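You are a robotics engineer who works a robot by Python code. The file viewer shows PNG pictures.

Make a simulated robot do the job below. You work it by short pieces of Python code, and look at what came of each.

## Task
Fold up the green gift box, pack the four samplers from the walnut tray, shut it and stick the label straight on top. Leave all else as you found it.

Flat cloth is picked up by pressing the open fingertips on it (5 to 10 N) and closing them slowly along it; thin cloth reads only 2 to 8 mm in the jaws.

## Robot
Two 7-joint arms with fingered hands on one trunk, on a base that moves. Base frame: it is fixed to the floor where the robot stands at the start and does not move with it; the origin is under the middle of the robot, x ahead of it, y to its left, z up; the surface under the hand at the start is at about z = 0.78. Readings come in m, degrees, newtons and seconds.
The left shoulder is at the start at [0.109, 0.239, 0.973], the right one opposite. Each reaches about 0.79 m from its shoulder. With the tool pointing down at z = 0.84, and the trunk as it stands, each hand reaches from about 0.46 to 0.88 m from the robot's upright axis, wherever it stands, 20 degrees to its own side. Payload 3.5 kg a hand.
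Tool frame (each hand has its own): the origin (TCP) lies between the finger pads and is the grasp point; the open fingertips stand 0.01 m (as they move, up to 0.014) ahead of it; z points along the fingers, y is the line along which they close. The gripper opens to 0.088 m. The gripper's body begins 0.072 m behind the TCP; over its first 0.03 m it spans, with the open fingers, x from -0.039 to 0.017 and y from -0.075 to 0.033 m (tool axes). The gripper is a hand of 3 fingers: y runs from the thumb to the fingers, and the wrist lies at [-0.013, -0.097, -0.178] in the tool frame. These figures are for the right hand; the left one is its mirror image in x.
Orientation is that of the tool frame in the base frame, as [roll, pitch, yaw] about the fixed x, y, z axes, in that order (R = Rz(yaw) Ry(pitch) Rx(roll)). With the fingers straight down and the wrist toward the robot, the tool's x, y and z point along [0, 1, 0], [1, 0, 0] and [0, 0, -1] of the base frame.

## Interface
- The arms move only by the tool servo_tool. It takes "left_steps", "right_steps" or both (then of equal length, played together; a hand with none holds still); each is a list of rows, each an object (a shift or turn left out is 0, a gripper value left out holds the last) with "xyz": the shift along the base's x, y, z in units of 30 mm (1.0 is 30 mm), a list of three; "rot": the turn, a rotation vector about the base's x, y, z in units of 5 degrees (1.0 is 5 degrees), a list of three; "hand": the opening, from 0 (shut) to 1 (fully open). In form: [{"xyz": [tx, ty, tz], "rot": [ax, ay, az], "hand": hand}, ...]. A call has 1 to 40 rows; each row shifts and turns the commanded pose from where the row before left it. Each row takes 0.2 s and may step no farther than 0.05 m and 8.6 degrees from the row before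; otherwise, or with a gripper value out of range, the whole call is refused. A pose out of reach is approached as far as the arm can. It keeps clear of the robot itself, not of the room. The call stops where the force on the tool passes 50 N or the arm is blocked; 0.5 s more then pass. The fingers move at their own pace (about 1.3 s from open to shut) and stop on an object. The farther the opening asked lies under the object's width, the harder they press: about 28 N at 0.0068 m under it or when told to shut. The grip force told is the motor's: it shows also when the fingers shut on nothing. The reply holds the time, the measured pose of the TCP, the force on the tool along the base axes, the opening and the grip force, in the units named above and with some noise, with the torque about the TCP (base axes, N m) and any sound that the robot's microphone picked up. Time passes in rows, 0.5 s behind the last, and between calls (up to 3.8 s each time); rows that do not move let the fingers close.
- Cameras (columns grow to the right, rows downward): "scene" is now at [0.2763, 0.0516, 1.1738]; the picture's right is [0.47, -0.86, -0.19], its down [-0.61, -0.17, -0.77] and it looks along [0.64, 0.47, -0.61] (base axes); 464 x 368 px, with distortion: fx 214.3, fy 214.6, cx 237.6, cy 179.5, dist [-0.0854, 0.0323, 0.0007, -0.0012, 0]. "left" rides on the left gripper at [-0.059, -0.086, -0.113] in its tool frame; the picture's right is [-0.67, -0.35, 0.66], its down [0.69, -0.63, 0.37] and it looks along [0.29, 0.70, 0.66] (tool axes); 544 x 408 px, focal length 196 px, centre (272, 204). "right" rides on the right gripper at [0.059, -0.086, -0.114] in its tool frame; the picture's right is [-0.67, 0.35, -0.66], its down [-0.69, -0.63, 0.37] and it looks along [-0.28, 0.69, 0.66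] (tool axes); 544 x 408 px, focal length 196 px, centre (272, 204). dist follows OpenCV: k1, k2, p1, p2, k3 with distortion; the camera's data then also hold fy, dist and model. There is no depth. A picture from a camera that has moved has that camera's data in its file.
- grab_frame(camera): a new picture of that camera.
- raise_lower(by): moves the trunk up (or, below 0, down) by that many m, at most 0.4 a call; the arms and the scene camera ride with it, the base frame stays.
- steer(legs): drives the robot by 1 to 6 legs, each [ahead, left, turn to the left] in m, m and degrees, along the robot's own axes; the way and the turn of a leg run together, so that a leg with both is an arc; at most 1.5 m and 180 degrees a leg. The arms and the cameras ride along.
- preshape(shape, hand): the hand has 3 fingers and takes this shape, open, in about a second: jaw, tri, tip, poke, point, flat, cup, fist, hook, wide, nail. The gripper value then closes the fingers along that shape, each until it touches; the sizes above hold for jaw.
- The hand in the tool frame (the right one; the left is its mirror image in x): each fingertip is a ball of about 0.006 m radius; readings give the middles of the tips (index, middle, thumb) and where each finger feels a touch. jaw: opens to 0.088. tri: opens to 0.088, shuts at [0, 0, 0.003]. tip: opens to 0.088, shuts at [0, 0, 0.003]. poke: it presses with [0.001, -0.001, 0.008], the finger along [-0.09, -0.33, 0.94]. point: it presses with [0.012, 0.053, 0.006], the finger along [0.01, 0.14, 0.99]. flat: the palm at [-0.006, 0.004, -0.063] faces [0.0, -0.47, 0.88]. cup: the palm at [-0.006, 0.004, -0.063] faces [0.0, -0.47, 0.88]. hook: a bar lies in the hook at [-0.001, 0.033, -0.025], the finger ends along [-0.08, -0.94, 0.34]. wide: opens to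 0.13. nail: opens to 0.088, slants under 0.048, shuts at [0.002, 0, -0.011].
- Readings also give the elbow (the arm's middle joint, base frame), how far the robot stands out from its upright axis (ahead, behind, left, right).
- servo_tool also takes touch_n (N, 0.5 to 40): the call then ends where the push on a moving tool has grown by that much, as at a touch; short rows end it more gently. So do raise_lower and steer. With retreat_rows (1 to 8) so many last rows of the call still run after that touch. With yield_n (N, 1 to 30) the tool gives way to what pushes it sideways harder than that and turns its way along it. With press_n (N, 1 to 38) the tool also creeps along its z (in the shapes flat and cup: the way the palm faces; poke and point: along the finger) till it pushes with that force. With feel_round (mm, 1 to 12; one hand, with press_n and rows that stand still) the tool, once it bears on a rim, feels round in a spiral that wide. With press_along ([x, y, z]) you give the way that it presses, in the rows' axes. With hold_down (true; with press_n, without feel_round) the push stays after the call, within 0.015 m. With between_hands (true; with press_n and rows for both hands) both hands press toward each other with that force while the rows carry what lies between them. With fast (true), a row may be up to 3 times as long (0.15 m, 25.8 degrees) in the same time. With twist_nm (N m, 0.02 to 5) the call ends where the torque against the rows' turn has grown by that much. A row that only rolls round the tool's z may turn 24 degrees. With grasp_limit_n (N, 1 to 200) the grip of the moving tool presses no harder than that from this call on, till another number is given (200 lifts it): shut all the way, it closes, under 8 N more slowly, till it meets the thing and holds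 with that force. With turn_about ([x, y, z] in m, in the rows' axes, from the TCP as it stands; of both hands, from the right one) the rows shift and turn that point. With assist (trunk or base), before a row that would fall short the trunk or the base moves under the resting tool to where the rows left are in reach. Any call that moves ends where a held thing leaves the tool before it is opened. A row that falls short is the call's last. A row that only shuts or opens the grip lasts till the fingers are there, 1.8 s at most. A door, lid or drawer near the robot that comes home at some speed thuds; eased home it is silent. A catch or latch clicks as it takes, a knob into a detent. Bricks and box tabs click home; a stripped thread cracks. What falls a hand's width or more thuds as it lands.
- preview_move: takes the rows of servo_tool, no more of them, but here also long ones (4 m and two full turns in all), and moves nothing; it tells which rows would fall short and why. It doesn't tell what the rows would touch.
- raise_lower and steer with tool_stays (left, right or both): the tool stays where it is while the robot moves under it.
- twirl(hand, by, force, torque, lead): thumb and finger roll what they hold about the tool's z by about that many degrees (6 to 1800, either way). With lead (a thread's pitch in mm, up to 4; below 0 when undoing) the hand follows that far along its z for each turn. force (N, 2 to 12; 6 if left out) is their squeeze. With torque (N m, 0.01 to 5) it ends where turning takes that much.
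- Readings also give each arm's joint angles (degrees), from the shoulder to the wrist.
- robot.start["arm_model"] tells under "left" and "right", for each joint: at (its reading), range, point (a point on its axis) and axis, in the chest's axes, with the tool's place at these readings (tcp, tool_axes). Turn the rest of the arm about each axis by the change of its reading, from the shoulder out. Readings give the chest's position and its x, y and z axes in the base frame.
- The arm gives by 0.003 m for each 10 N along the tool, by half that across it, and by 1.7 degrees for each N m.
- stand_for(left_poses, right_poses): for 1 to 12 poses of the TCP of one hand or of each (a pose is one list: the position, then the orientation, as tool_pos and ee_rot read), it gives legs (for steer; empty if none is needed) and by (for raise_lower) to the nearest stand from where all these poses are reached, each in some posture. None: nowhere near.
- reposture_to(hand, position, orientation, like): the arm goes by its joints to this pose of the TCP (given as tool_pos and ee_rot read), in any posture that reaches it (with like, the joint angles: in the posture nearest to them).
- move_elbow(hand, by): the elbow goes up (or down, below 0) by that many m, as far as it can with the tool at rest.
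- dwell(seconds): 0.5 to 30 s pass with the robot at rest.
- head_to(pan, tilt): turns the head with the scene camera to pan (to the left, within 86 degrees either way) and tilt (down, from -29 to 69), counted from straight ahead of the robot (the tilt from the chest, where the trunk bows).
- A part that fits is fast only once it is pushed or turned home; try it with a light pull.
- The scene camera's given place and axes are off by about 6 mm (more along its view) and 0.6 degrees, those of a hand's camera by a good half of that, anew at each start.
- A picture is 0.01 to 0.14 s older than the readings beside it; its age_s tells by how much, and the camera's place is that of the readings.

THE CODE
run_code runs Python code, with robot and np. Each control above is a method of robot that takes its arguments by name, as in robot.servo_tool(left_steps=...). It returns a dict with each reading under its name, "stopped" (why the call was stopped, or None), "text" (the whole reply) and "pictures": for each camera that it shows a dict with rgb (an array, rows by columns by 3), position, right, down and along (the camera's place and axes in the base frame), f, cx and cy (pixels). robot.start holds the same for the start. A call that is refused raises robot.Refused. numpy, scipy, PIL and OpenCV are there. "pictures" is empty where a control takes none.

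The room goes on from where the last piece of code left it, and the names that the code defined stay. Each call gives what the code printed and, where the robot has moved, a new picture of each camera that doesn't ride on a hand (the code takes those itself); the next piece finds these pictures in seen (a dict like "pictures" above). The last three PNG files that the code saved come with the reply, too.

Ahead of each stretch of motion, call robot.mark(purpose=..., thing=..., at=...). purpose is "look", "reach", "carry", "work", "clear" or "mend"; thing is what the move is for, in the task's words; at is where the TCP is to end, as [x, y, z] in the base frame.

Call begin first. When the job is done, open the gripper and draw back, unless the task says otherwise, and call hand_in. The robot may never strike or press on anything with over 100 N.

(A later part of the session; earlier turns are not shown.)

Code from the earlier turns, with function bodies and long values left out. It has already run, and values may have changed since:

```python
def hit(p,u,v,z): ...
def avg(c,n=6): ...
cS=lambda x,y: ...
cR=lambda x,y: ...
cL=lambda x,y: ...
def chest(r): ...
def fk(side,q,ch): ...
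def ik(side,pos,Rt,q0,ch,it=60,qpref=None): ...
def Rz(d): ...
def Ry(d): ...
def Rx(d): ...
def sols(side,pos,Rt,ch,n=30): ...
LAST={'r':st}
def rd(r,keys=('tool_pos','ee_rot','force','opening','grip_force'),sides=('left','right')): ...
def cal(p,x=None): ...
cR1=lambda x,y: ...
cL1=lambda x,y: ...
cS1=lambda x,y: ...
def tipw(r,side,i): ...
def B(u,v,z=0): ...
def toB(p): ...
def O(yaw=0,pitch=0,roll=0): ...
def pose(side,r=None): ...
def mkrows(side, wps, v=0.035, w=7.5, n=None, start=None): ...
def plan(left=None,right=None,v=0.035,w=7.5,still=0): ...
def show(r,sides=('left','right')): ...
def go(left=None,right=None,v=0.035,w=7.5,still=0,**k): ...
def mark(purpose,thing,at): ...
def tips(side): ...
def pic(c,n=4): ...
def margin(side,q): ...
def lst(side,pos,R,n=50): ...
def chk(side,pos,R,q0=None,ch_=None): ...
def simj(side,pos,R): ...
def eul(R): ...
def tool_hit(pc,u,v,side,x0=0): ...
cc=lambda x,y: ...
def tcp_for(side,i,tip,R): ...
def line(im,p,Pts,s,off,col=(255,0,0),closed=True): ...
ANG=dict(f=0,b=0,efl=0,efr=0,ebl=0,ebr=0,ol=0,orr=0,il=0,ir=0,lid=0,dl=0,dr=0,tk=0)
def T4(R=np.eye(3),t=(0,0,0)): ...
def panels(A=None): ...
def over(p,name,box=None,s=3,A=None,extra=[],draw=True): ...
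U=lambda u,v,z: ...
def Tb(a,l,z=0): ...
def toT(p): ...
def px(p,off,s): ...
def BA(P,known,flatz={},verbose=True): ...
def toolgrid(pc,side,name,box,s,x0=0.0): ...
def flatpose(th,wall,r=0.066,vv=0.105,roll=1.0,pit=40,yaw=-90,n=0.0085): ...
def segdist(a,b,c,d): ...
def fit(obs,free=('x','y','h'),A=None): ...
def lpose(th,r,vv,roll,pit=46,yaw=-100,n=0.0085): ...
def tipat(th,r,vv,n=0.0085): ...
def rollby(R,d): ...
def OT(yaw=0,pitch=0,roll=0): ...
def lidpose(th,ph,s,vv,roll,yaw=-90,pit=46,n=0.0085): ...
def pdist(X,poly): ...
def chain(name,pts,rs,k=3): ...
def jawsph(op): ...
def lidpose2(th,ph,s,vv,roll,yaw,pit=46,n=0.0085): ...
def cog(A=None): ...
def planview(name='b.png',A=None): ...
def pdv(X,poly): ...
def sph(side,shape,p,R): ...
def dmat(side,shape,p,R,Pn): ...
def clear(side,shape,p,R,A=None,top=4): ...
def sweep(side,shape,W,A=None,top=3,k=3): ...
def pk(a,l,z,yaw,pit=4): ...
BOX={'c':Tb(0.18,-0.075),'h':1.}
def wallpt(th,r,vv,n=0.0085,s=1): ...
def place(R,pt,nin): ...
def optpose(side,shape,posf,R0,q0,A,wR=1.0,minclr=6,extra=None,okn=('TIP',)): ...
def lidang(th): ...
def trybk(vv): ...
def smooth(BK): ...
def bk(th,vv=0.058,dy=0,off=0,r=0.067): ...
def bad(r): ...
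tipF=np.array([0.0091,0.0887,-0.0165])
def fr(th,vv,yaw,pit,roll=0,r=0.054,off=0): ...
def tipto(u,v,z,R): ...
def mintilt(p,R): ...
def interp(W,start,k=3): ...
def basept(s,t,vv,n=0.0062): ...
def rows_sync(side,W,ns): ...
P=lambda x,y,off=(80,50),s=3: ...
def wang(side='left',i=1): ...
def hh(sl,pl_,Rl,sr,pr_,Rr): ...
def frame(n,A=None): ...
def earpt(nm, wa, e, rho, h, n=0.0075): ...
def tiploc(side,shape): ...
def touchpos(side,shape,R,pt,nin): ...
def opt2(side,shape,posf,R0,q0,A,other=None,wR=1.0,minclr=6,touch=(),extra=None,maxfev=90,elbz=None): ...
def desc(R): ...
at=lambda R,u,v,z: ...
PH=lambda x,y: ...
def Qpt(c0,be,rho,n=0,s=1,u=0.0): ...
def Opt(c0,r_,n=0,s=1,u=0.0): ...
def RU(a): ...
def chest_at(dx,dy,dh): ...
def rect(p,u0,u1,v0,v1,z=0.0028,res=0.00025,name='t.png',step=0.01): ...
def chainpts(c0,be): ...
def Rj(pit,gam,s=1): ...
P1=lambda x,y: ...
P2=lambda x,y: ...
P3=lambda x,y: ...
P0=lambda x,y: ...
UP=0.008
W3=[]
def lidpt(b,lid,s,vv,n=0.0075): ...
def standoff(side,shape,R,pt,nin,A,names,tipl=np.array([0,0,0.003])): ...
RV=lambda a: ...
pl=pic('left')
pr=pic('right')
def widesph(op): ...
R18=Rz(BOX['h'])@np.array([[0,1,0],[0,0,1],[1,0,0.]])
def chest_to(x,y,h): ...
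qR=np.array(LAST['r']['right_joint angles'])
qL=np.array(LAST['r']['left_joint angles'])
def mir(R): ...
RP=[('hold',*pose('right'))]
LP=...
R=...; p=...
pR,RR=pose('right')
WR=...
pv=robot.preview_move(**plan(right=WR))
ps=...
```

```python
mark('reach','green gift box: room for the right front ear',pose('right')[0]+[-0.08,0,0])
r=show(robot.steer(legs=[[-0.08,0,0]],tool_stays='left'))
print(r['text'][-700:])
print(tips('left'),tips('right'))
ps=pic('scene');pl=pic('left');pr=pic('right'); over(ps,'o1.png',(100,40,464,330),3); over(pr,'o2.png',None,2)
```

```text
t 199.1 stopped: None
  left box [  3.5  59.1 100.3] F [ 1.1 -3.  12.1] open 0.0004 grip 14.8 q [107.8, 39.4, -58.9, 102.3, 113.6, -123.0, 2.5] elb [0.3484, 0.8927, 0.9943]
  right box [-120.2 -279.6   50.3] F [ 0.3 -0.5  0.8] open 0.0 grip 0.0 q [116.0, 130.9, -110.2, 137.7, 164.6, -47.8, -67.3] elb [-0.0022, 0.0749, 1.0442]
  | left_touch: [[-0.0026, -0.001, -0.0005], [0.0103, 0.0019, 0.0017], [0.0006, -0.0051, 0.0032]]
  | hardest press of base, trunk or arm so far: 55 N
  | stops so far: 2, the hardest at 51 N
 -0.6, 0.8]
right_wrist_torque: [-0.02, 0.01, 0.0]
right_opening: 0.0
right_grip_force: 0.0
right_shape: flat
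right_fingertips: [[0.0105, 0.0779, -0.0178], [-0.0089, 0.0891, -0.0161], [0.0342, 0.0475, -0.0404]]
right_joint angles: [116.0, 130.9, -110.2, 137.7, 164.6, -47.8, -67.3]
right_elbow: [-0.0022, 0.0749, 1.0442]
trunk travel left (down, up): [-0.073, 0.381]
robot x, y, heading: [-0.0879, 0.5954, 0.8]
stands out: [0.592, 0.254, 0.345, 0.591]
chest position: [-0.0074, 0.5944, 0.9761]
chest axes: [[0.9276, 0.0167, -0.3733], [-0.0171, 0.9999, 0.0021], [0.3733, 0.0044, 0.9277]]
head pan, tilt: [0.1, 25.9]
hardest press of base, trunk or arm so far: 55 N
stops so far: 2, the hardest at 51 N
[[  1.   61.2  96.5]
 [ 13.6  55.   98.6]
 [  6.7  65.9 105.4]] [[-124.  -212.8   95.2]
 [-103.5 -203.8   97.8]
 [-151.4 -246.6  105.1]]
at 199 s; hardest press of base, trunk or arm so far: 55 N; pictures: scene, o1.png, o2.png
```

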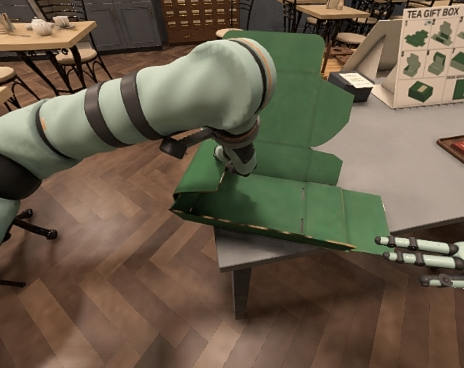

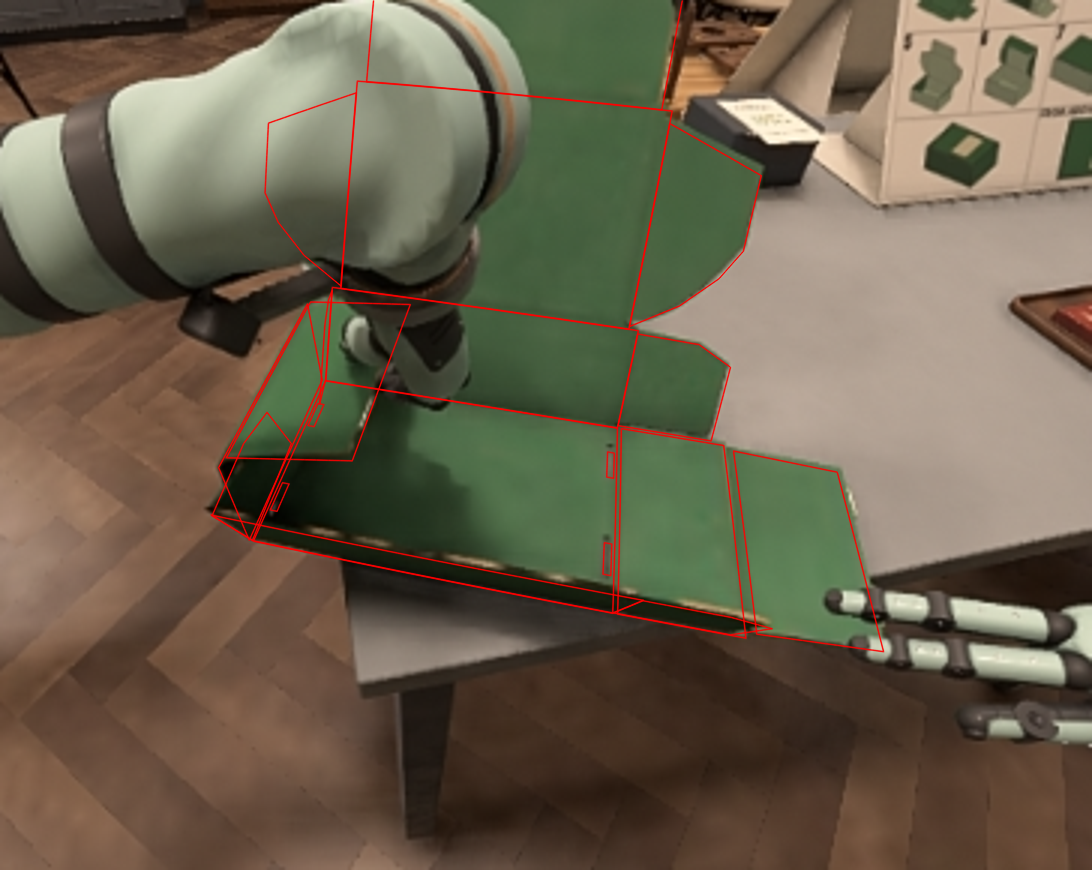

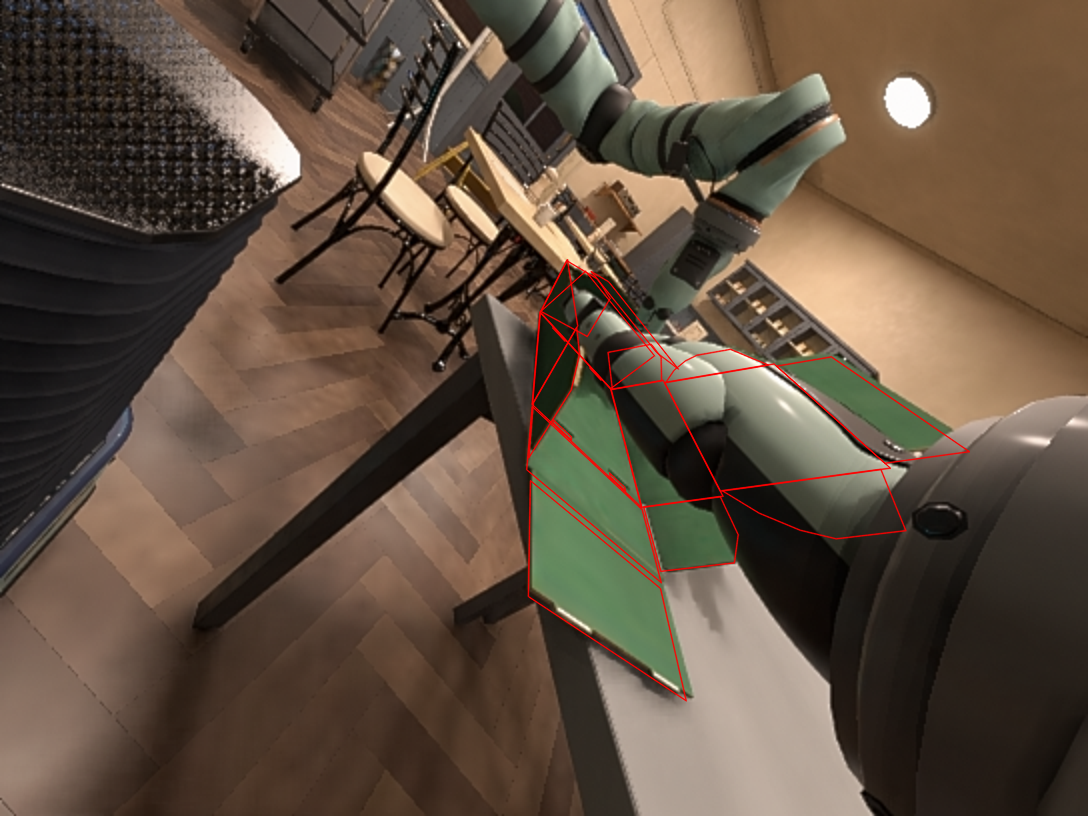

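```python
mark('reach','green gift box: right front ear',pose('right')[0])
r=show(robot.move_elbow(hand='right',by=-0.2))
ch_=chest(LAST['r'])
ANG['f']=71
WE=[];AE=[]
for wa,e_,yw in [(71,0,82),(73,22,82),(73,45,83),(72,68,85),(71,90,87),(70,112,90),(69,134,94)]:
    R=O(yw,22); pt,nin=earpt('efr',wa,e_,0.056 if e_<80 else 0.052,0.028); WE.append((touchpos('right','flat',R,pt,nin),R)); AE.append({'f':wa,'efr':e_})
Wa=[(WE[0][0]+U(-0.016,-0.030,0.030),WE[0][1]),(WE[0][0]+U(-0.012,-0.006,0.004),WE[0][1])]
sweep('right','flat',Wa+WE,[{},{}]+AE,3,1)
print(robot.preview_move(**plan(right=Wa+WE,v=0.022))['text'][:300])
```

```text
t 200.5 stopped: None
  left box [  4.7  56.2 101.6] F [-1.6 -1.9  6.8] open 0.0 grip 14.8 q [108.3, 39.1, -59.2, 102.2, 113.9, -123.3, 2.7] elb [0.3465, 0.8899, 0.995]
  right box [-118.9 -280.1   49.6] F [ 0.  -0.6  0.3] open 0.0 grip 0.0 q [161.5, 146.9, -140.2, 135.8, 142.7, -70.3, -35.0] elb [-0.0096, 0.0825, 0.9195]
  | left_touch: [[-0.0032, 0.0, 0.0005], [0.0104, 0.0024, 0.0033], [0.0004, -0.0038, 0.0025]]
  | right hand out of reach, approached as far as the arm can: row 1
  | hardest press of base, trunk or arm so far: 55 N
  | stops so far: 2, the hardest at 51 N
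0 1.0 [ 150  143 -145  137  140  -55  -50] e0.001 elb [-0.45 -0.48  0.17] midTIP-efr:14 mid0-efr:24 idxTIP-efr:32
1 1.0 [ 135  124 -145  138  153  -30  -78] e0.000 elb [-0.4  -0.5   0.24] mid0-efr:12 midTIP-efr:12 mid1-efr:26
2 1.0 [ 134  118 -145  136  161  -27  -86] e0.000 elb [-0.37 -0.51  0.25] mid0-efr:1 midTIP-efr:2 mid1-efr:16
3 1.0 [ 138  115 -145  132  162  -28  -87] e0.018 elb [-0.35 -0.51  0.26] midTIP-efr:2 mid0-efr:6 idxTIP-efr:21
4 1.0 [ 124  109 -130  129  162  -29  -91] e0.049 elb [-0.32 -0.51  0.27] midTIP-efr:2 mid0-efr:10 idxTIP-efr:19
5 1.0 [ 77 105 -77 127 162 -30 -81] e0.032 elb [-0.31 -0.51  0.26] midTIP-efr:2 mid0-efr:12 idxTIP-efr:14
6 1.0 [ 72 101 -68 125 162 -31 -72] e0.001 elb [-0.29 -0.51  0.24] midTIP-efr:1 idxTIP-efr:9 mid0-efr:13
7 1.0 [ 75  95 -69 122 157 -33 -66] e0.000 elb [-0.27 -0.51  0.22] midTIP-efr:1 idxTIP-efr:3 mid0-efr:13
8 1.0 [ 78  90 -70 119 155 -37 -63] e0.000 elb [-0.24 -0.51  0.21] idxTIP-efr:1 midTIP-efr:6 idx0-efr:10
right hand would fall short: row 7, 8, 9, 10, 11, 12, 13, 14 (row 7: joint 3, 5 at its end (1 is at the shoulder); short by 0.011 m and 1.0 degrees; another posture of the arm reaches the last pose; with assist the robot looks for a place from which the rows are in reach)
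right fingertips at the las
at 201 s; hardest press of base, trunk or arm so far: 55 N; pictures: scene
```

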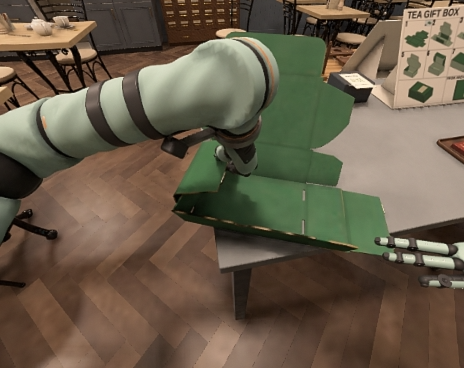

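```python
q0=np.array(LAST['r']['right_joint angles']); pR,RR=pose('right')
def jpath(side,shape,q0,q1,n=10):
    for a in np.linspace(0,1,n+1):
        q=q0*(1-a)+q1*a; p,R,P_,_=fk(side,q,ch_); print(round(a,1),np.round(toB(p)*1000),'tip',np.round(toB(p+R@tiploc(side,shape)[0])*1000),'elb',np.round(toT(P_[3]),2),clear(side,shape,p,R,None,2))
for tgt in [Wa[0],(pR+U(-0.01,-0.03,0.03),RR)]:
    q1,e=ik('right',tgt[0],tgt[1],np.array([5,60,16,133,122,-70,-22.]),ch_); print(np.round(q1),e); jpath('right','flat',q0,q1)
```

```text
[ -7.  61.  31. 136. 133. -74. -25.] 0.00011901413589456277
0.0 [-121. -282.   52.] tip [-104. -207.  100.] elb [-0.44 -0.47  0.14] midTIP-efr:39 mid0-efr:48
0.1 [-112. -325.   54.] tip [ -94. -241.   82.] elb [-0.45 -0.48  0.2 ] midTIP-efr:51 idxTIP-efr:58
0.2 [-104. -339.   57.] tip [ -92. -250.   68.] elb [-0.42 -0.49  0.26] midTIP-efr:56 midTIP-ir:62
0.3 [ -98. -329.   53.] tip [ -98. -238.   51.] elb [-0.38 -0.5   0.28] midTIP-efr:43 midTIP-ir:49
0.4 [-100. -301.   39.] tip [-112. -211.   33.] elb [-0.34 -0.5   0.29] midTIP-efr:26 mid0-efr:28
0.5 [-111. -265.   22.] tip [-135. -177.   20.] elb [-0.3  -0.51  0.26] mid1-efr:24 mid0-efr:29
0.6 [-128. -231.    9.] tip [-157. -145.   17.] elb [-0.28 -0.51  0.22] midroot-efr:30 mid1-efr:30
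0.7 [-141. -207.    5.] tip [-169. -124.   27.] elb [-0.29 -0.52  0.17] midroot-efr:35 palm-efr:36
0.8 [-144. -203.    7.] tip [-162. -121.   43.] elb [-0.32 -0.51  0.11] midroot-efr:36 mid1-efr:36
0.9 [-137. -225.   10.] tip [-139. -146.   55.] elb [-0.37 -0.5   0.08] mid1-efr:28 mid0-efr:28
1.0 [-130. -278.    7.] tip [-110. -204.   56.] elb [-0.45 -0.47  0.06] midTIP-efr:14 mid0-efr:24
[-10.  68.  48. 133. 151. -83. -21.] 0.00011259965053251975
0.0 [-121. -282.   52.] tip [-104. -207.  100.] elb [-0.44 -0.47  0.14] midTIP-efr:39 mid0-efr:48
0.1 [-111. -327.   61.] tip [ -93. -243.   91.] elb [-0.45 -0.48  0.2 ] midTIP-efr:57 idxTIP-efr:64
0.2 [-103. -342.   72.] tip [ -90. -253.   86.] elb [-0.43 -0.49  0.25] midTIP-efr:64 idxTIP-efr:70
0.3 [ -98. -331.   76.] tip [ -94. -240.   77.] elb [-0.39 -0.49  0.29] midTIP-efr:48 idxTIP-efr:58
0.4 [ -99. -303.   70.] tip [-107. -213.   67.] elb [-0.35 -0.5   0.29] midTIP-efr:21 mid0-efr:31
0.5 [-108. -270.   61.] tip [-126. -181.   61.] elb [-0.31 -0.51  0.28] mid0-efr:21 midTIP-efr:21
0.6 [-121. -240.   55.] tip [-146. -153.   64.] elb [-0.29 -0.51  0.24] mid0-efr:32 mid1-efr:34
0.7 [-132. -224.   57.] tip [-156. -139.   79.] elb [-0.3  -0.52  0.19] mid0-efr:44 mid1-efr:44
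0.8 [-134. -227.   64.] tip [-150. -145.   99.] elb [-0.33 -0.52  0.15] mid0-efr:49 midTIP-efr:49
0.9 [-130. -256.   73.] tip [-132. -177.  117.] elb [-0.38 -0.51  0.11] midTIP-efr:50 mid0-efr:56
1.0 [-129. -310.   80.] tip [-112. -235.  127.] elb [-0.44 -0.49  0.1 ] midTIP-efr:77 idxTIP-efr:87
at 201 s; hardest press of base, trunk or arm so far: 55 N; pictures: none, as the robot has not moved
```

```python
tg=(Wa[0][0]+U(-0.012,0,0),Wa[0][1])
q1,e=ik('right',tg[0],tg[1],np.array([5,60,16,133,122,-70,-22.]),ch_)
mark('mend','right arm posture for the right front ear',tg[0])
r=show(robot.reposture_to(hand='right',position=list(map(float,tg[0])),orientation=list(map(float,eul(tg[1]))),like=list(map(float,q1))))
ch_=chest(LAST['r'])
print(tips('left'),tips('right'))
sweep('right','flat',Wa[1:]+WE,[{}]+AE,3,1)
print(robot.preview_move(**plan(right=Wa[1:]+WE,v=0.022))['text'][:300])
ps=pic('scene');pr=pic('right'); over(ps,'o1.png',(100,40,464,330),3); over(pr,'o2.png',(200,100,460,380),4)
```

```text
t 205.6 stopped: None
  left box [  5.6  58.1 101.6] F [1.8 1.2 5.8] open 0.0 grip 15.0 q [107.8, 38.9, -59.1, 102.0, 113.6, -123.5, 2.6] elb [0.3448, 0.8912, 0.9965]
  right box [-142.7 -278.8    8.3] F [-0.4  0.9  0.2] open 0.0 grip 0.0 q [-11.3, 60.8, 33.9, 138.6, 134.0, -72.8, -26.9] elb [-0.0317, 0.0857, 0.8486]
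  | left_touch: [[-0.0039, 0.0004, 0.0011], [0.0099, 0.0017, 0.0034], [-0.0011, -0.005, 0.0044]]
  | hardest press of base, trunk or arm so far: 55 N
  | stops so far: 2, the hardest at 51 N
[[  2.7  59.   96.3]
 [ 14.8  53.7  99.8]
 [  6.4  65.6 105.4]] [[-143.  -211.1   58.2]
 [-123.3 -204.1   56.5]
 [-172.6 -245.3   63.4]]
0 1.0 [ -3  62  21 136 125 -67 -27] e0.000 elb [-0.43 -0.47  0.05] mid0-efr:12 midTIP-efr:12 mid1-efr:26
1 1.0 [  0  63  18 134 123 -67 -26] e0.000 elb [-0.42 -0.48  0.05] mid0-efr:1 midTIP-efr:2 mid1-efr:16
2 1.0 [  5  65  16 131 125 -67 -26] e0.000 elb [-0.4  -0.48  0.06] midTIP-efr:2 mid0-efr:6 idxTIP-efr:21
3 1.0 [ 12  66  11 127 126 -67 -25] e0.000 elb [-0.37 -0.49  0.06] midTIP-efr:2 mid0-efr:10 idxTIP-efr:19
4 1.0 [ 20  67   5 124 127 -68 -25] e0.000 elb [-0.34 -0.49  0.06] midTIP-efr:2 mid0-efr:12 idxTIP-efr:14
5 1.0 [ 26  67  -1 123 125 -68 -23] e0.000 elb [-0.32 -0.49  0.06] midTIP-efr:1 idxTIP-efr:9 mid0-efr:13
6 1.0 [ 33  65  -7 120 125 -69 -23] e0.000 elb [-0.29 -0.49  0.05] midTIP-efr:1 idxTIP-efr:3 mid0-efr:13
7 1.0 [ 40  62 -12 117 126 -72 -24] e0.000 elb [-0.26 -0.48  0.05] idxTIP-efr:1 midTIP-efr:6 idx0-efr:10
every row is in reach
right fingertips at the last pose, as now bent (base frame): [[0.397, 0.507, 0.823], [0.417, 0.514, 0.822], [0.368, 0.472, 0.828]]
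at 206 s; hardest press of base, trunk or arm so far: 55 N; pictures: scene, o1.png, o2.png
```

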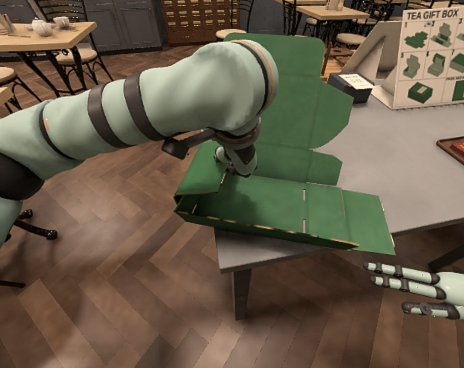

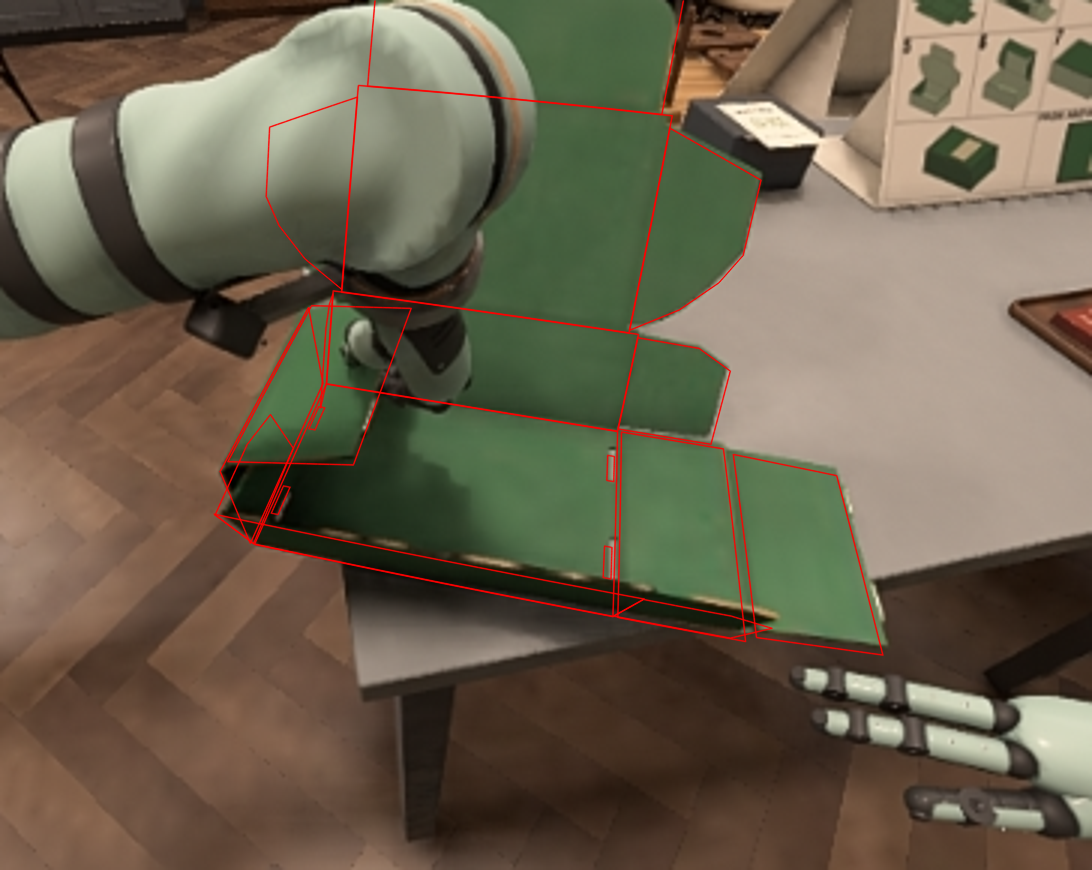

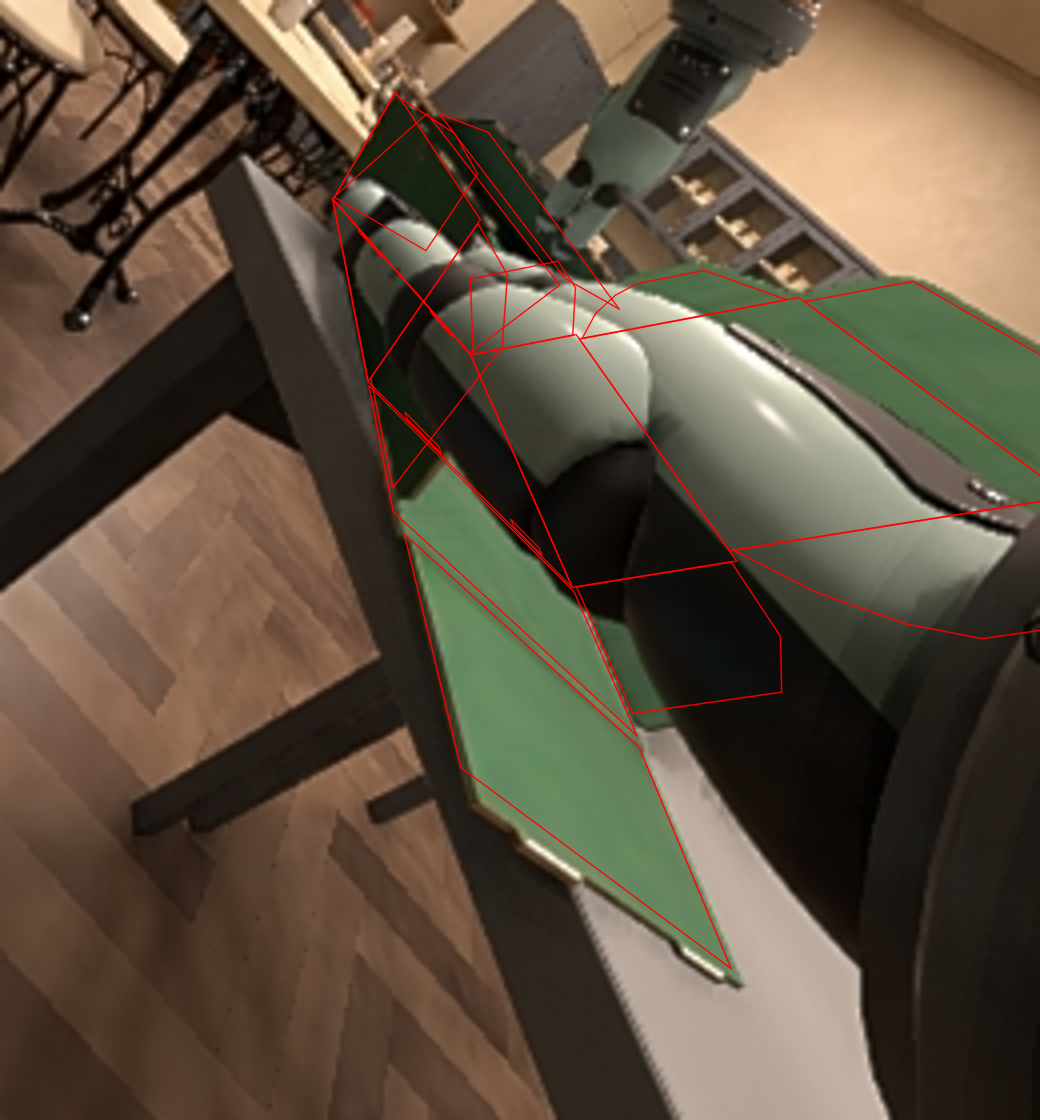

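```python
P0=lambda x,y:P(x,y,(100,40),3); P4=lambda x,y:P(x,y,(200,100),4)
obs=[(ps,*P0(888,645),'ir',1),(ps,*P0(840,469),'ir',2),(ps,*P0(778,617),'efr',2),(ps,*P0(255,541),'base',1),(ps,*P0(620,428),'base',3),(ps,*P0(732,370),'ebr',2),(ps,*P0(763,180),'dr',4),(ps,*P0(222,508),'f',2),
(pr,*P4(478,800),'ir',1),(pr,*P4(742,985),'ir',2),(pr,*P4(447,455),'efr',2),(pr,*P4(396,92),'f',2),(pr,*P4(640,728),'ebr',1)]
fit(obs,('x','y','h','f','b'))
mark('work','green gift box: hold it down by the left wall',pose('left')[0])
r=show(robot.servo_tool(left_steps=[{'xyz':[0,0,0]}]*4,press_n=15,press_along=[0,0,-1],hold_down=True))
print(tips('left'))
f0=ANG['f']; WE=[];AE=[]
for wa,e_,yw in [(f0,0,82),(f0+1,22,82),(f0+1,45,83),(f0,68,85),(f0,90,87),(f0-1,112,90),(f0-1,134,94)]:
    R=O(yw,22); pt,nin=earpt('efr',wa,e_,0.057 if e_<80 else 0.053,0.028); WE.append((touchpos('right','flat',R,pt,nin),R)); AE.append({'f':wa,'efr':e_})
Wa=[(WE[0][0]+U(-0.013,-0.004,0.004),WE[0][1])]
sweep('right','flat',Wa,None,3,3)
if not bad(r):
    mark('work','green gift box: fold the right front ear in',WE[-1][0])
    r=go(right=[Wa[0]+(None,0.025)]+WE,v=0.018)
    print(tips('left'),tips('right'))
    ps=pic('scene');pr=pic('right'); ANG.update(efr=134); over(ps,'o1.png',(100,40,464,330),3); over(pr,'o2.png',None,2)
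```

```text
{'x': 466.9, 'y': 580.0, 'h': -11.2, 'f': 71.8, 'b': 60.5} res [ 0.3  0.6  0.6  2.   0.6  1.5  1.5  0.8  0.7  0.6 28.2  0.6  0.9]
t 206.8 stopped: None
  left box [ 3.2 60.4 99.4] F [ 2.5 -2.  11.9] open 0.0 grip 14.8 q [107.4, 38.8, -59.2, 102.2, 113.0, -123.3, 2.6] elb [0.3463, 0.888, 0.9953]
  right box [-148.6 -273.1    8.2] F [-0.8  0.4  0.2] open 0.0 grip 0.0 q [-11.2, 60.9, 33.7, 138.6, 133.9, -72.8, -26.8] elb [-0.0317, 0.0857, 0.8486]
  | left_mean force: [1.87, -1.92, 9.64]
  | left_still pressing with: 15
  | left_touch: [[-0.004, -0.0015, 0.0], [0.0098, 0.002, 0.0028], [-0.0006, -0.0061, 0.0037]]
  | right_mean force: [-0.06, 0.02, -0.08]
  | left joints allow a turn about the tool's z of: [80.0, -190.0]
  | hardest press of base, trunk or arm so far: 55 N
  | stops so far: 2, the hardest at 51 N
[[  0.4  61.4  94.1]
 [ 12.4  55.9  97.6]
 [  4.4  67.1 104.4]]
0 0.33 [ -8  61  29 137 131 -71 -27] e0.000 elb [-0.45 -0.47  0.06] midTIP-efr:21 mid0-efr:25 idxTIP-efr:40
0 0.67 [ -6  62  25 136 129 -70 -27] e0.000 elb [-0.44 -0.47  0.06] midTIP-efr:17 mid0-efr:18 mid1-efr:34
0 1.0 [ -3  62  22 135 127 -69 -28] e0.000 elb [-0.43 -0.47  0.05] mid0-efr:13 midTIP-efr:13 mid1-efr:26
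t 210.4 stopped: None
  left box [ 1.1 60.7 90.7] F [-0.6 -2.6 12.8] open 0.0012 grip 14.3 q [107.2, 38.8, -59.6, 102.9, 112.4, -123.1, 3.1] elb [0.3486, 0.8927, 0.9892]
  right box [ -33.9 -155.4   -5.9] F [ 0.8 -0.6  0.3] open 0.0805 grip 0.1 q [39.9, 62.2, -10.6, 115.7, 128.1, -74.4, -24.0] elb [0.1701, 0.1162, 0.8277]
  | left_still pressing with: 15
  | left_touch: [[-0.005, 0.0107, -0.0173], [0.01, 0.0025, 0.0035], [-0.0004, -0.0052, 0.0041]]
  | right_touch: [[0.0131, 0.0871, -0.0196], -, -]
  | right joints allow a turn about the tool's z of: [120.0, -70.0]
  | hardest press of base, trunk or arm so far: 55 N
  | stops so far: 2, the hardest at 51 N
[[-2.4 60.3 84.8]
 [10.3 56.2 88.9]
 [ 2.3 67.4 95.7]] [[ -47.7  -89.3   44.8]
 [ -29.8  -78.2   43.6]
 [ -69.8 -128.8   49.5]]
at 210 s; hardest press of base, trunk or arm so far: 55 N; pictures: scene, o1.png, o2.png
```

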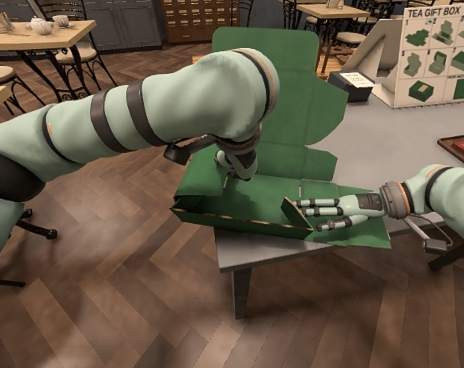

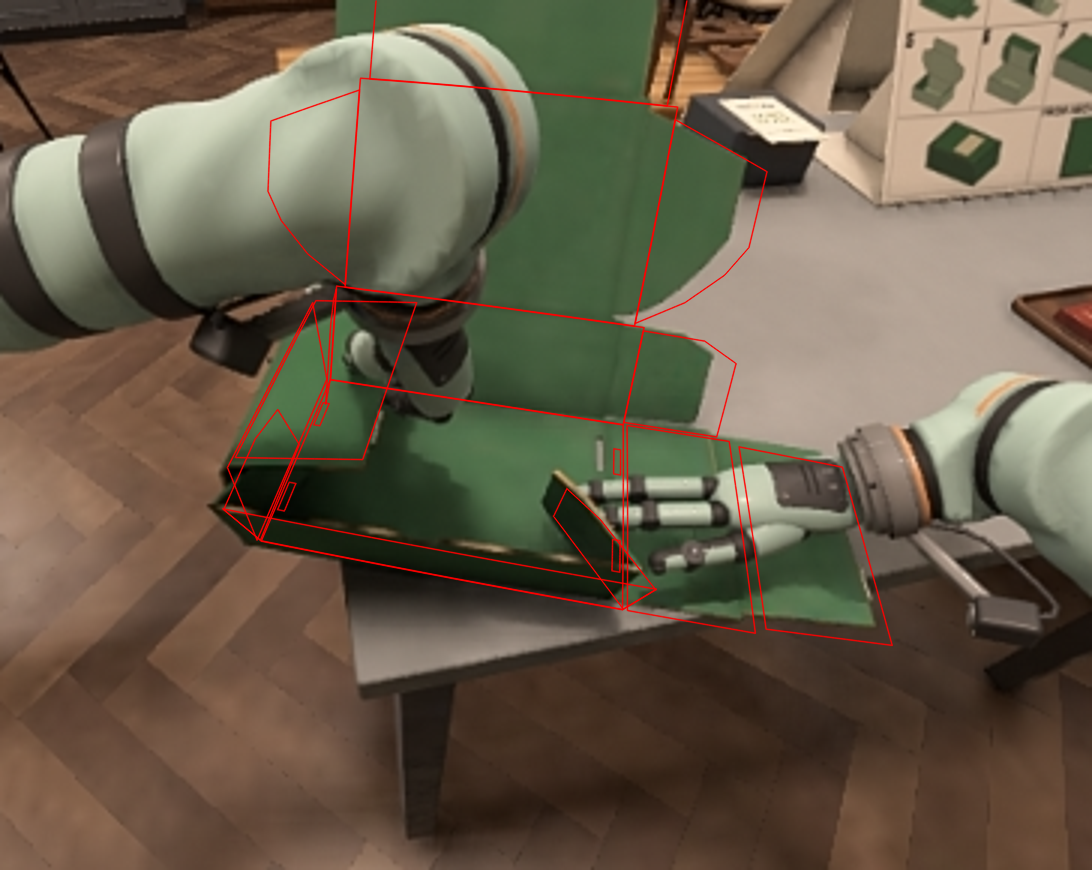

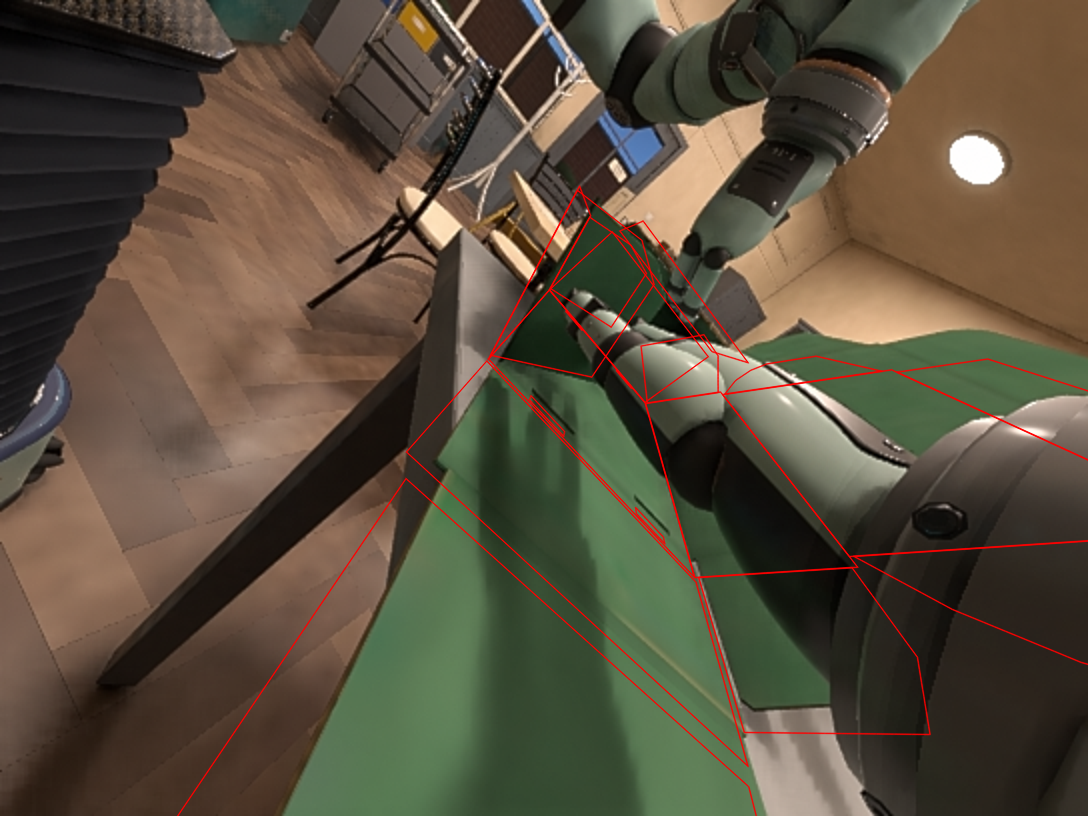

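```python
P0=lambda x,y:P(x,y,(100,40),3)
pl=pic('left')
obs=[(ps,*P0(875,625),'ir',1),(ps,*P0(248,545),'base',1),(ps,*P0(607,418),'base',3),(ps,*P0(713,350),'ebr',2),(ps,*P0(745,160),'dr',4),(ps,*P0(209,507),'f',2),(ps,*P0(643,572),'f',1),(ps,*P0(557,470),'efr',2),(ps,*P0(650,100),'lid',1),
(pr,*PH(437,462),'or',1),(pr,*PH(492,358),'base',0),(pr,*PH(590,203),'f',1),(pr,*PH(696,565),'base',3),(pr,*PH(962,330),'dr',4) if False else (pr,*PH(750,708),'ebr',1)]
fit(obs,('x','y','h','f','b','efr','lid'))
ANG.update(ol=88,il=92)
over(ps,'o1.png',(100,20,464,330),3); over(pr,'o2.png',None,2); over(pl,'o3.png',None,2)
print(tips('left'),tips('right'))
Pn=panels()
for n in ('base','ir'): print(n,[tuple(int(t) for t in np.round(toT(x)[:2]*1000)) for x in Pn[n]])
```

```text
{'x': 469.0, 'y': 588.2, 'h': -8.9, 'f': 73.4, 'b': 56.7, 'efr': 130.8, 'lid': 8.0} res [0.4 1.  0.8 0.5 1.2 0.9 0.8 1.7 1.1 0.5 3.8 1.6 1.1 3.2]
[[-0.9 51.8 84.8]
 [11.6 47.2 88.9]
 [ 4.1 58.8 95.7]] [[ -52.   -95.8   44.8]
 [ -33.7  -85.5   43.6]
 [ -75.6 -134.5   49.5]]
base [(18, -159), (103, 61), (248, 5), (164, -215)]
ir [(-10, -243), (-33, -316), (98, -366), (129, -296)]
at 210 s; hardest press of base, trunk or arm so far: 55 N; pictures: o1.png, o2.png, o3.png
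```

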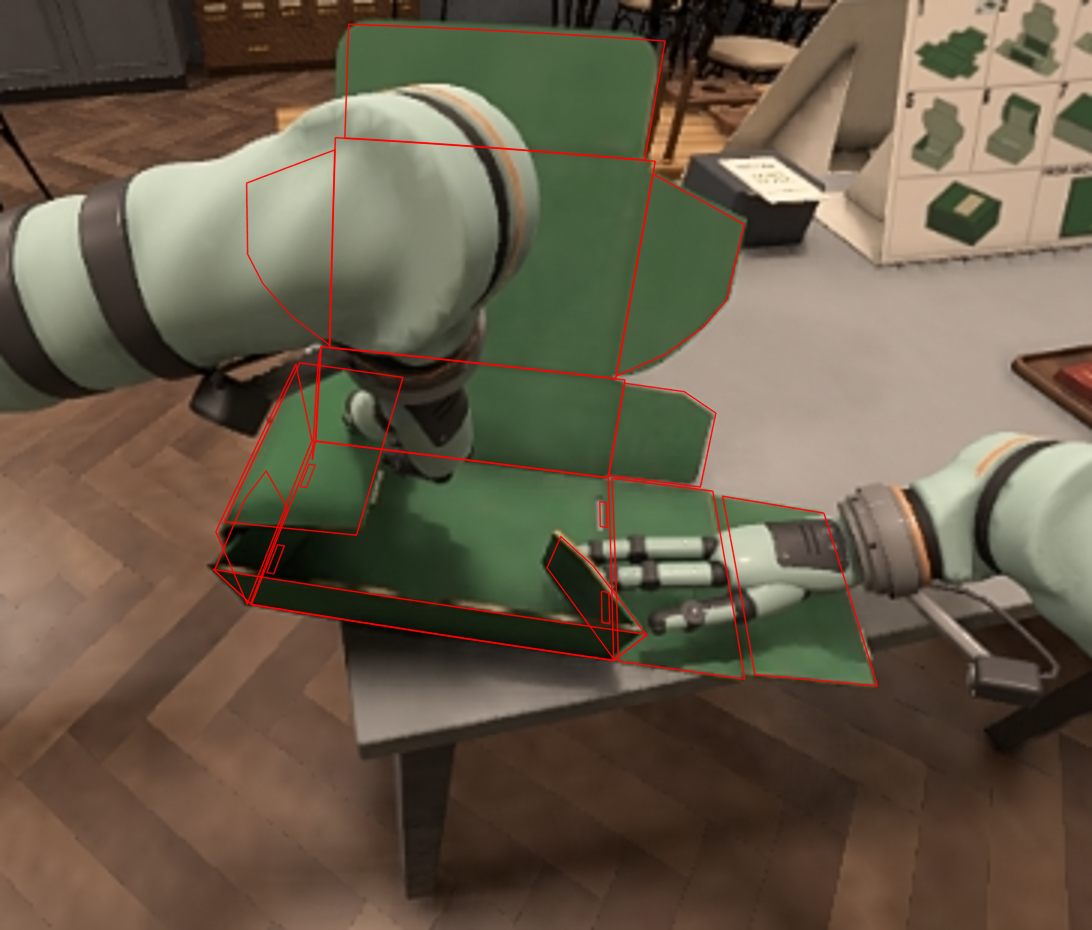

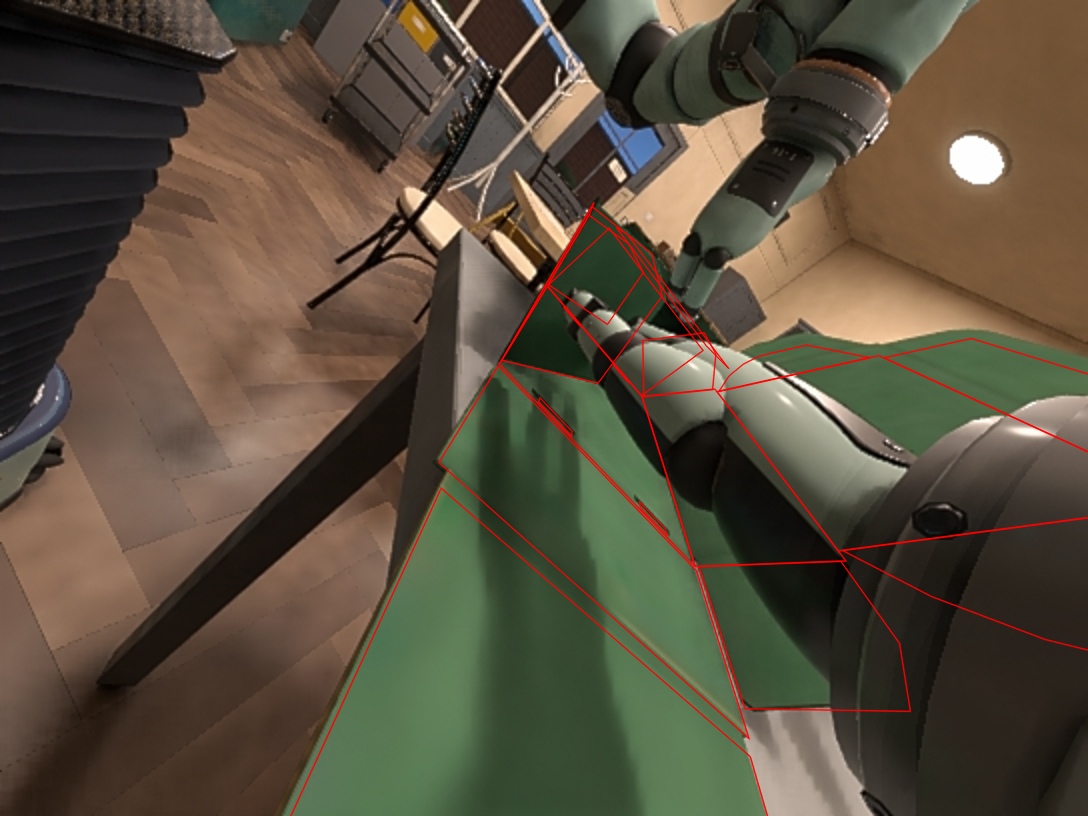

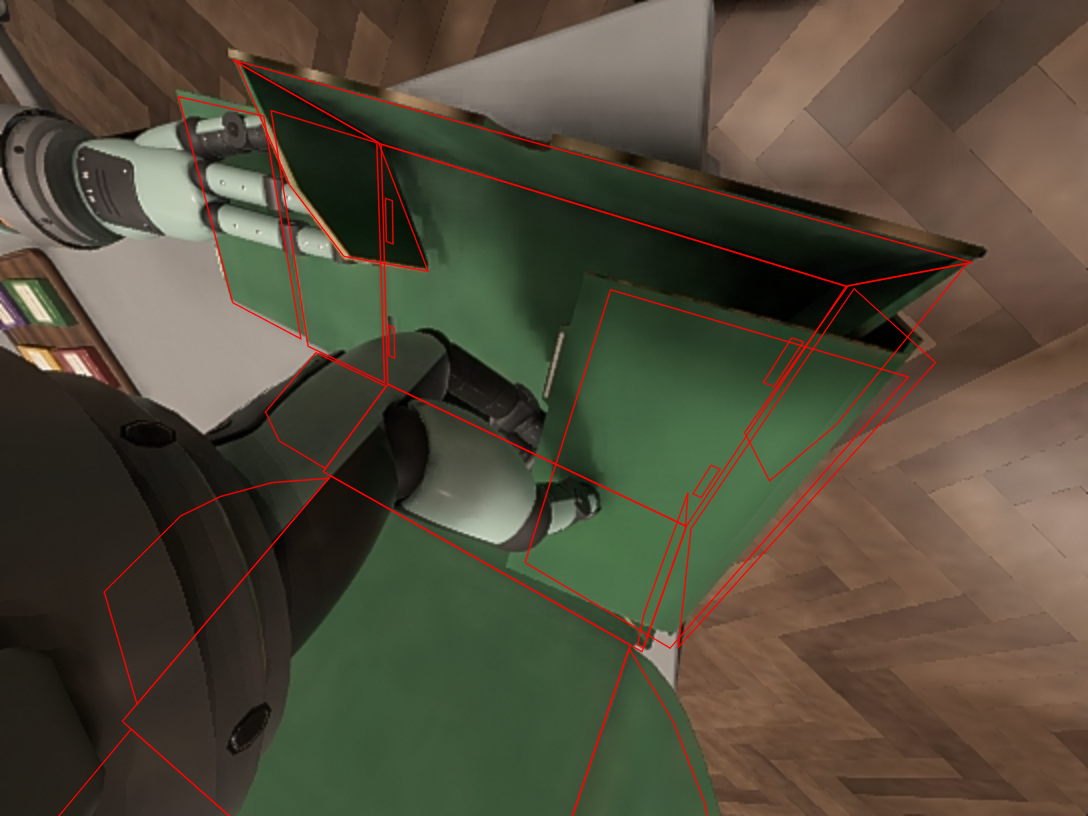

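```python
ANG.update(ol=94,il=86,efr=71,b=59,lid=5,efl=102,ebl=110)
ch_=chest(LAST['r']); pR,RR=pose('right'); oth=('left',0.0,*pose('left'))
tipFR=tipF*[-1,1,1]
q=np.array([66,52,-17,57,147,-110,-44.]); R=O(98,24); WB=[];AB=[]
for wa,e_,rho,h in [(59,0,0.056,0.038),(62,22,0.056,0.036),(62,45,0.056,0.034),(62,68,0.055,0.032),(61,90,0.054,0.03),(60,112,0.052,0.03),(59,135,0.05,0.03)]:
    pt,nin=earpt('ebr',wa,e_,rho,h); A={'b':wa,'ebr':e_}
    p,R,q,e,c=opt2('right','flat',lambda R:touchpos('right','flat',R,pt,nin),R,q,A,oth,touch=('ebr',),wR=3)
    WB.append((p,R));AB.append(A);print(wa,e_,np.round(toB(p)*1000),np.round(q).astype(int),'e%.3f'%e,desc(R),clear('right','flat',p,R,A,4),hh(0.0,*pose('left'),'flat',p,R))
atr=lambda R,u,v,z:(B(u,v,z)-R@tipFR,R)
Rk=WB[0][1]; nin=earpt('ebr',59,0,0.05,0.03)[1]
W0=[atr(O(90,22),-0.018,-0.132,0.044),atr(O(94,22),0.018,-0.190,0.046),atr(Rk,0.095,-0.226,0.044),(WB[0][0]+U(0.016,-0.046,0.002),Rk)]
W1_=[(WB[0][0]+U(0.015,-0.006,-0.001),Rk)]
sweep('right','flat',W0+W1_,[{'efr':88},{},{},{},{}],3,2)
print(robot.preview_move(**plan(right=W0+W1_+WB,v=0.03))['text'][:300])
```

```text
59 0 [ 123. -238.  -22.] [  67   51  -16   54  149 -111  -45] e0.000 z[-0.05  0.41 -0.91] y[-0.13  0.9   0.42] idx0-ebr:1 idxTIP-ebr:2 idx1-ebr:14 mid0-ebr:15 mid1~idxTIP:210
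62 22 [ 102. -236.  -13.] [  63   54  -15   64  150 -109  -43] e0.000 z[-0.05  0.41 -0.91] y[-0.15  0.9   0.42] idxTIP-ebr:2 idx0-ebr:6 midTIP-ebr:12 mid0-ebr:16 mid1~idxTIP:195
62 45 [  80. -229.   -5.] [  59   56  -13   73  149 -105  -40] e0.000 z[-0.05  0.42 -0.91] y[-0.16  0.9   0.42] idxTIP-ebr:2 midTIP-ebr:5 idx0-ebr:10 mid0-ebr:13 mid1~midTIP:176
62 68 [  58. -218.    0.] [  56   57  -12   80  149 -102  -38] e0.000 z[-0.06  0.42 -0.91] y[-0.17  0.89  0.42] midTIP-ebr:2 idxTIP-ebr:7 mid0-ebr:13 idx0-ebr:17 midroot~midTIP:154
61 90 [  50. -199.    2.] [ 55  55 -13  84 146 -99 -37] e0.000 z[-0.06  0.42 -0.91] y[-0.16  0.89  0.42] midTIP-ebr:2 idxTIP-ebr:13 mid0-ebr:13 idx0-ebr:24 mid1~midTIP:135
60 112 [  53. -179.    1.] [ 57  53 -14  84 144 -97 -36] e0.000 z[-0.06  0.42 -0.91] y[-0.16  0.89  0.42] midTIP-ebr:1 mid0-ebr:12 idxTIP-ebr:17 idx0-ebr:28 mid1~midTIP:120
59 135 [  63. -162.   -4.] [ 60  51 -16  81 141 -97 -36] e0.000 z[-0.06  0.42 -0.91] y[-0.16  0.89  0.42] midTIP-ebr:1 mid0-ebr:9 idxTIP-ebr:20 mid1-ebr:26 mid1~midTIP:113
0 0.5 [ 38  63  -8 113 131 -76 -27] e0.000 elb [-0.27 -0.48  0.05] mid0-efr:-5 idxTIP-efr:-4 idx0-efr:3
0 1.0 [ 35  65  -5 111 135 -78 -30] e0.000 elb [-0.28 -0.49  0.06] midTIP-efr:6 idxTIP-efr:14 mid0-efr:17
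1 0.5 [ 37  66  -5 103 142 -85 -35] e0.000 elb [-0.27 -0.49  0.06] midTIP-efr:22 idxTIP-efr:23 mid0-efr:32
1 1.0 [ 40  67  -6  94 149 -92 -38] e0.000 elb [-0.26 -0.49  0.07] midTIP-or:37 idxTIP-or:39 midTIP-table:39
2 0.5 [  50   65  -11   79  154 -102  -42] e0.000 elb [-0.23 -0.48  0.08] midTIP-ir:36 midTIP-or:37 idxTIP-ir:37
2 1.0 [  61   61  -16   60  159 -114  -45] e0.000 elb [-0.18 -0.47  0.09] midTIP-ebr:32 thbTIP-ir:36 idxTIP-ir:36
3 0.5 [  67   57  -19   51  158 -117  -47] e0.000 elb [-0.15 -0.45  0.09] midTIP-ebr:26 cam-table:31 midTIP-table:31
3 1.0 [  74   53  -21   39  156 -121  -50] e0.000 elb [-0.12 -0.43  0.1 ] cam-table:24 midTIP-table:25 idxTIP-table:26
4 0.5 [  73   52  -21   42  154 -117  -49] e0.000 elb [-0.12 -0.43  0.1 ] idxTIP-ebr:18 cam-table:23 midTIP-table:23
4 1.0 [  72   51  -21   46  152 -113  -49] e0.000 elb [-0.12 -0.42  0.09] idx0-ebr:15 idxTIP-ebr:15 cam-table:21
every row is in reach
right fingertips at the last pose, as now bent (base frame): [[0.495, 0.484, 0.828], [0.513, 0.494, 0.828], [0.471, 0.445, 0.83]]
at 210 s; hardest press of base, trunk or arm so far: 55 N; pictures: scene
```

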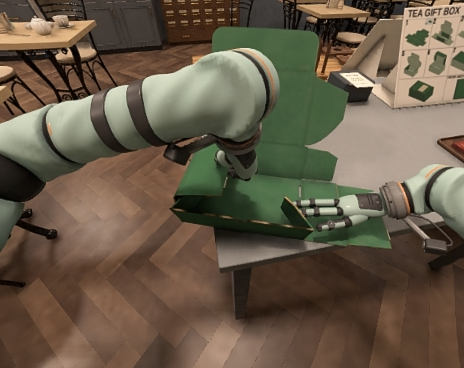

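```python
mark('reach','green gift box: right back ear',W0[-1][0])
r=go(right=W0,v=0.035)
print(tips('left'),tips('right'))
ps=pic('scene');pr=pic('right'); over(ps,'o1.png',(150,20,464,300),3); over(pr,'o2.png',(140,80,460,400),3)
```

```text
t 212.7 stopped: None
  left box [ 3.1 51.8 91.2] F [-1.3 -4.  13.8] open 0.0013 grip 15.1 q [107.0, 38.7, -59.7, 103.0, 112.1, -123.0, 3.2] elb [0.3486, 0.8927, 0.9892]
  right box [ 138.  -283.   -19.8] F [-0.1 -0.1 -0.5] open 0.0 grip 0.1 q [72.1, 51.7, -13.5, 40.5, 153.2, -124.2, -46.4] elb [0.2859, 0.1956, 0.8773]
  | left_still pressing with: 15
  | left_touch: [[-0.0053, 0.0103, -0.0177], [0.0103, 0.0034, 0.0019], [-0.0011, -0.0065, 0.0039]]
  | right joints allow a turn about the tool's z of: [190.0, -10.0]
  | hardest press of base, trunk or arm so far: 55 N
  | stops so far: 2, the hardest at 51 N
[[-0.2 52.7 86.1]
 [12.1 46.9 89.4]
 [ 4.5 58.4 96.2]] [[ 118.5 -219.6   32.5]
 [ 136.2 -208.7   32. ]
 [  99.9 -262.    36.4]]
at 213 s; hardest press of base, trunk or arm so far: 55 N; pictures: scene, o1.png, o2.png
```

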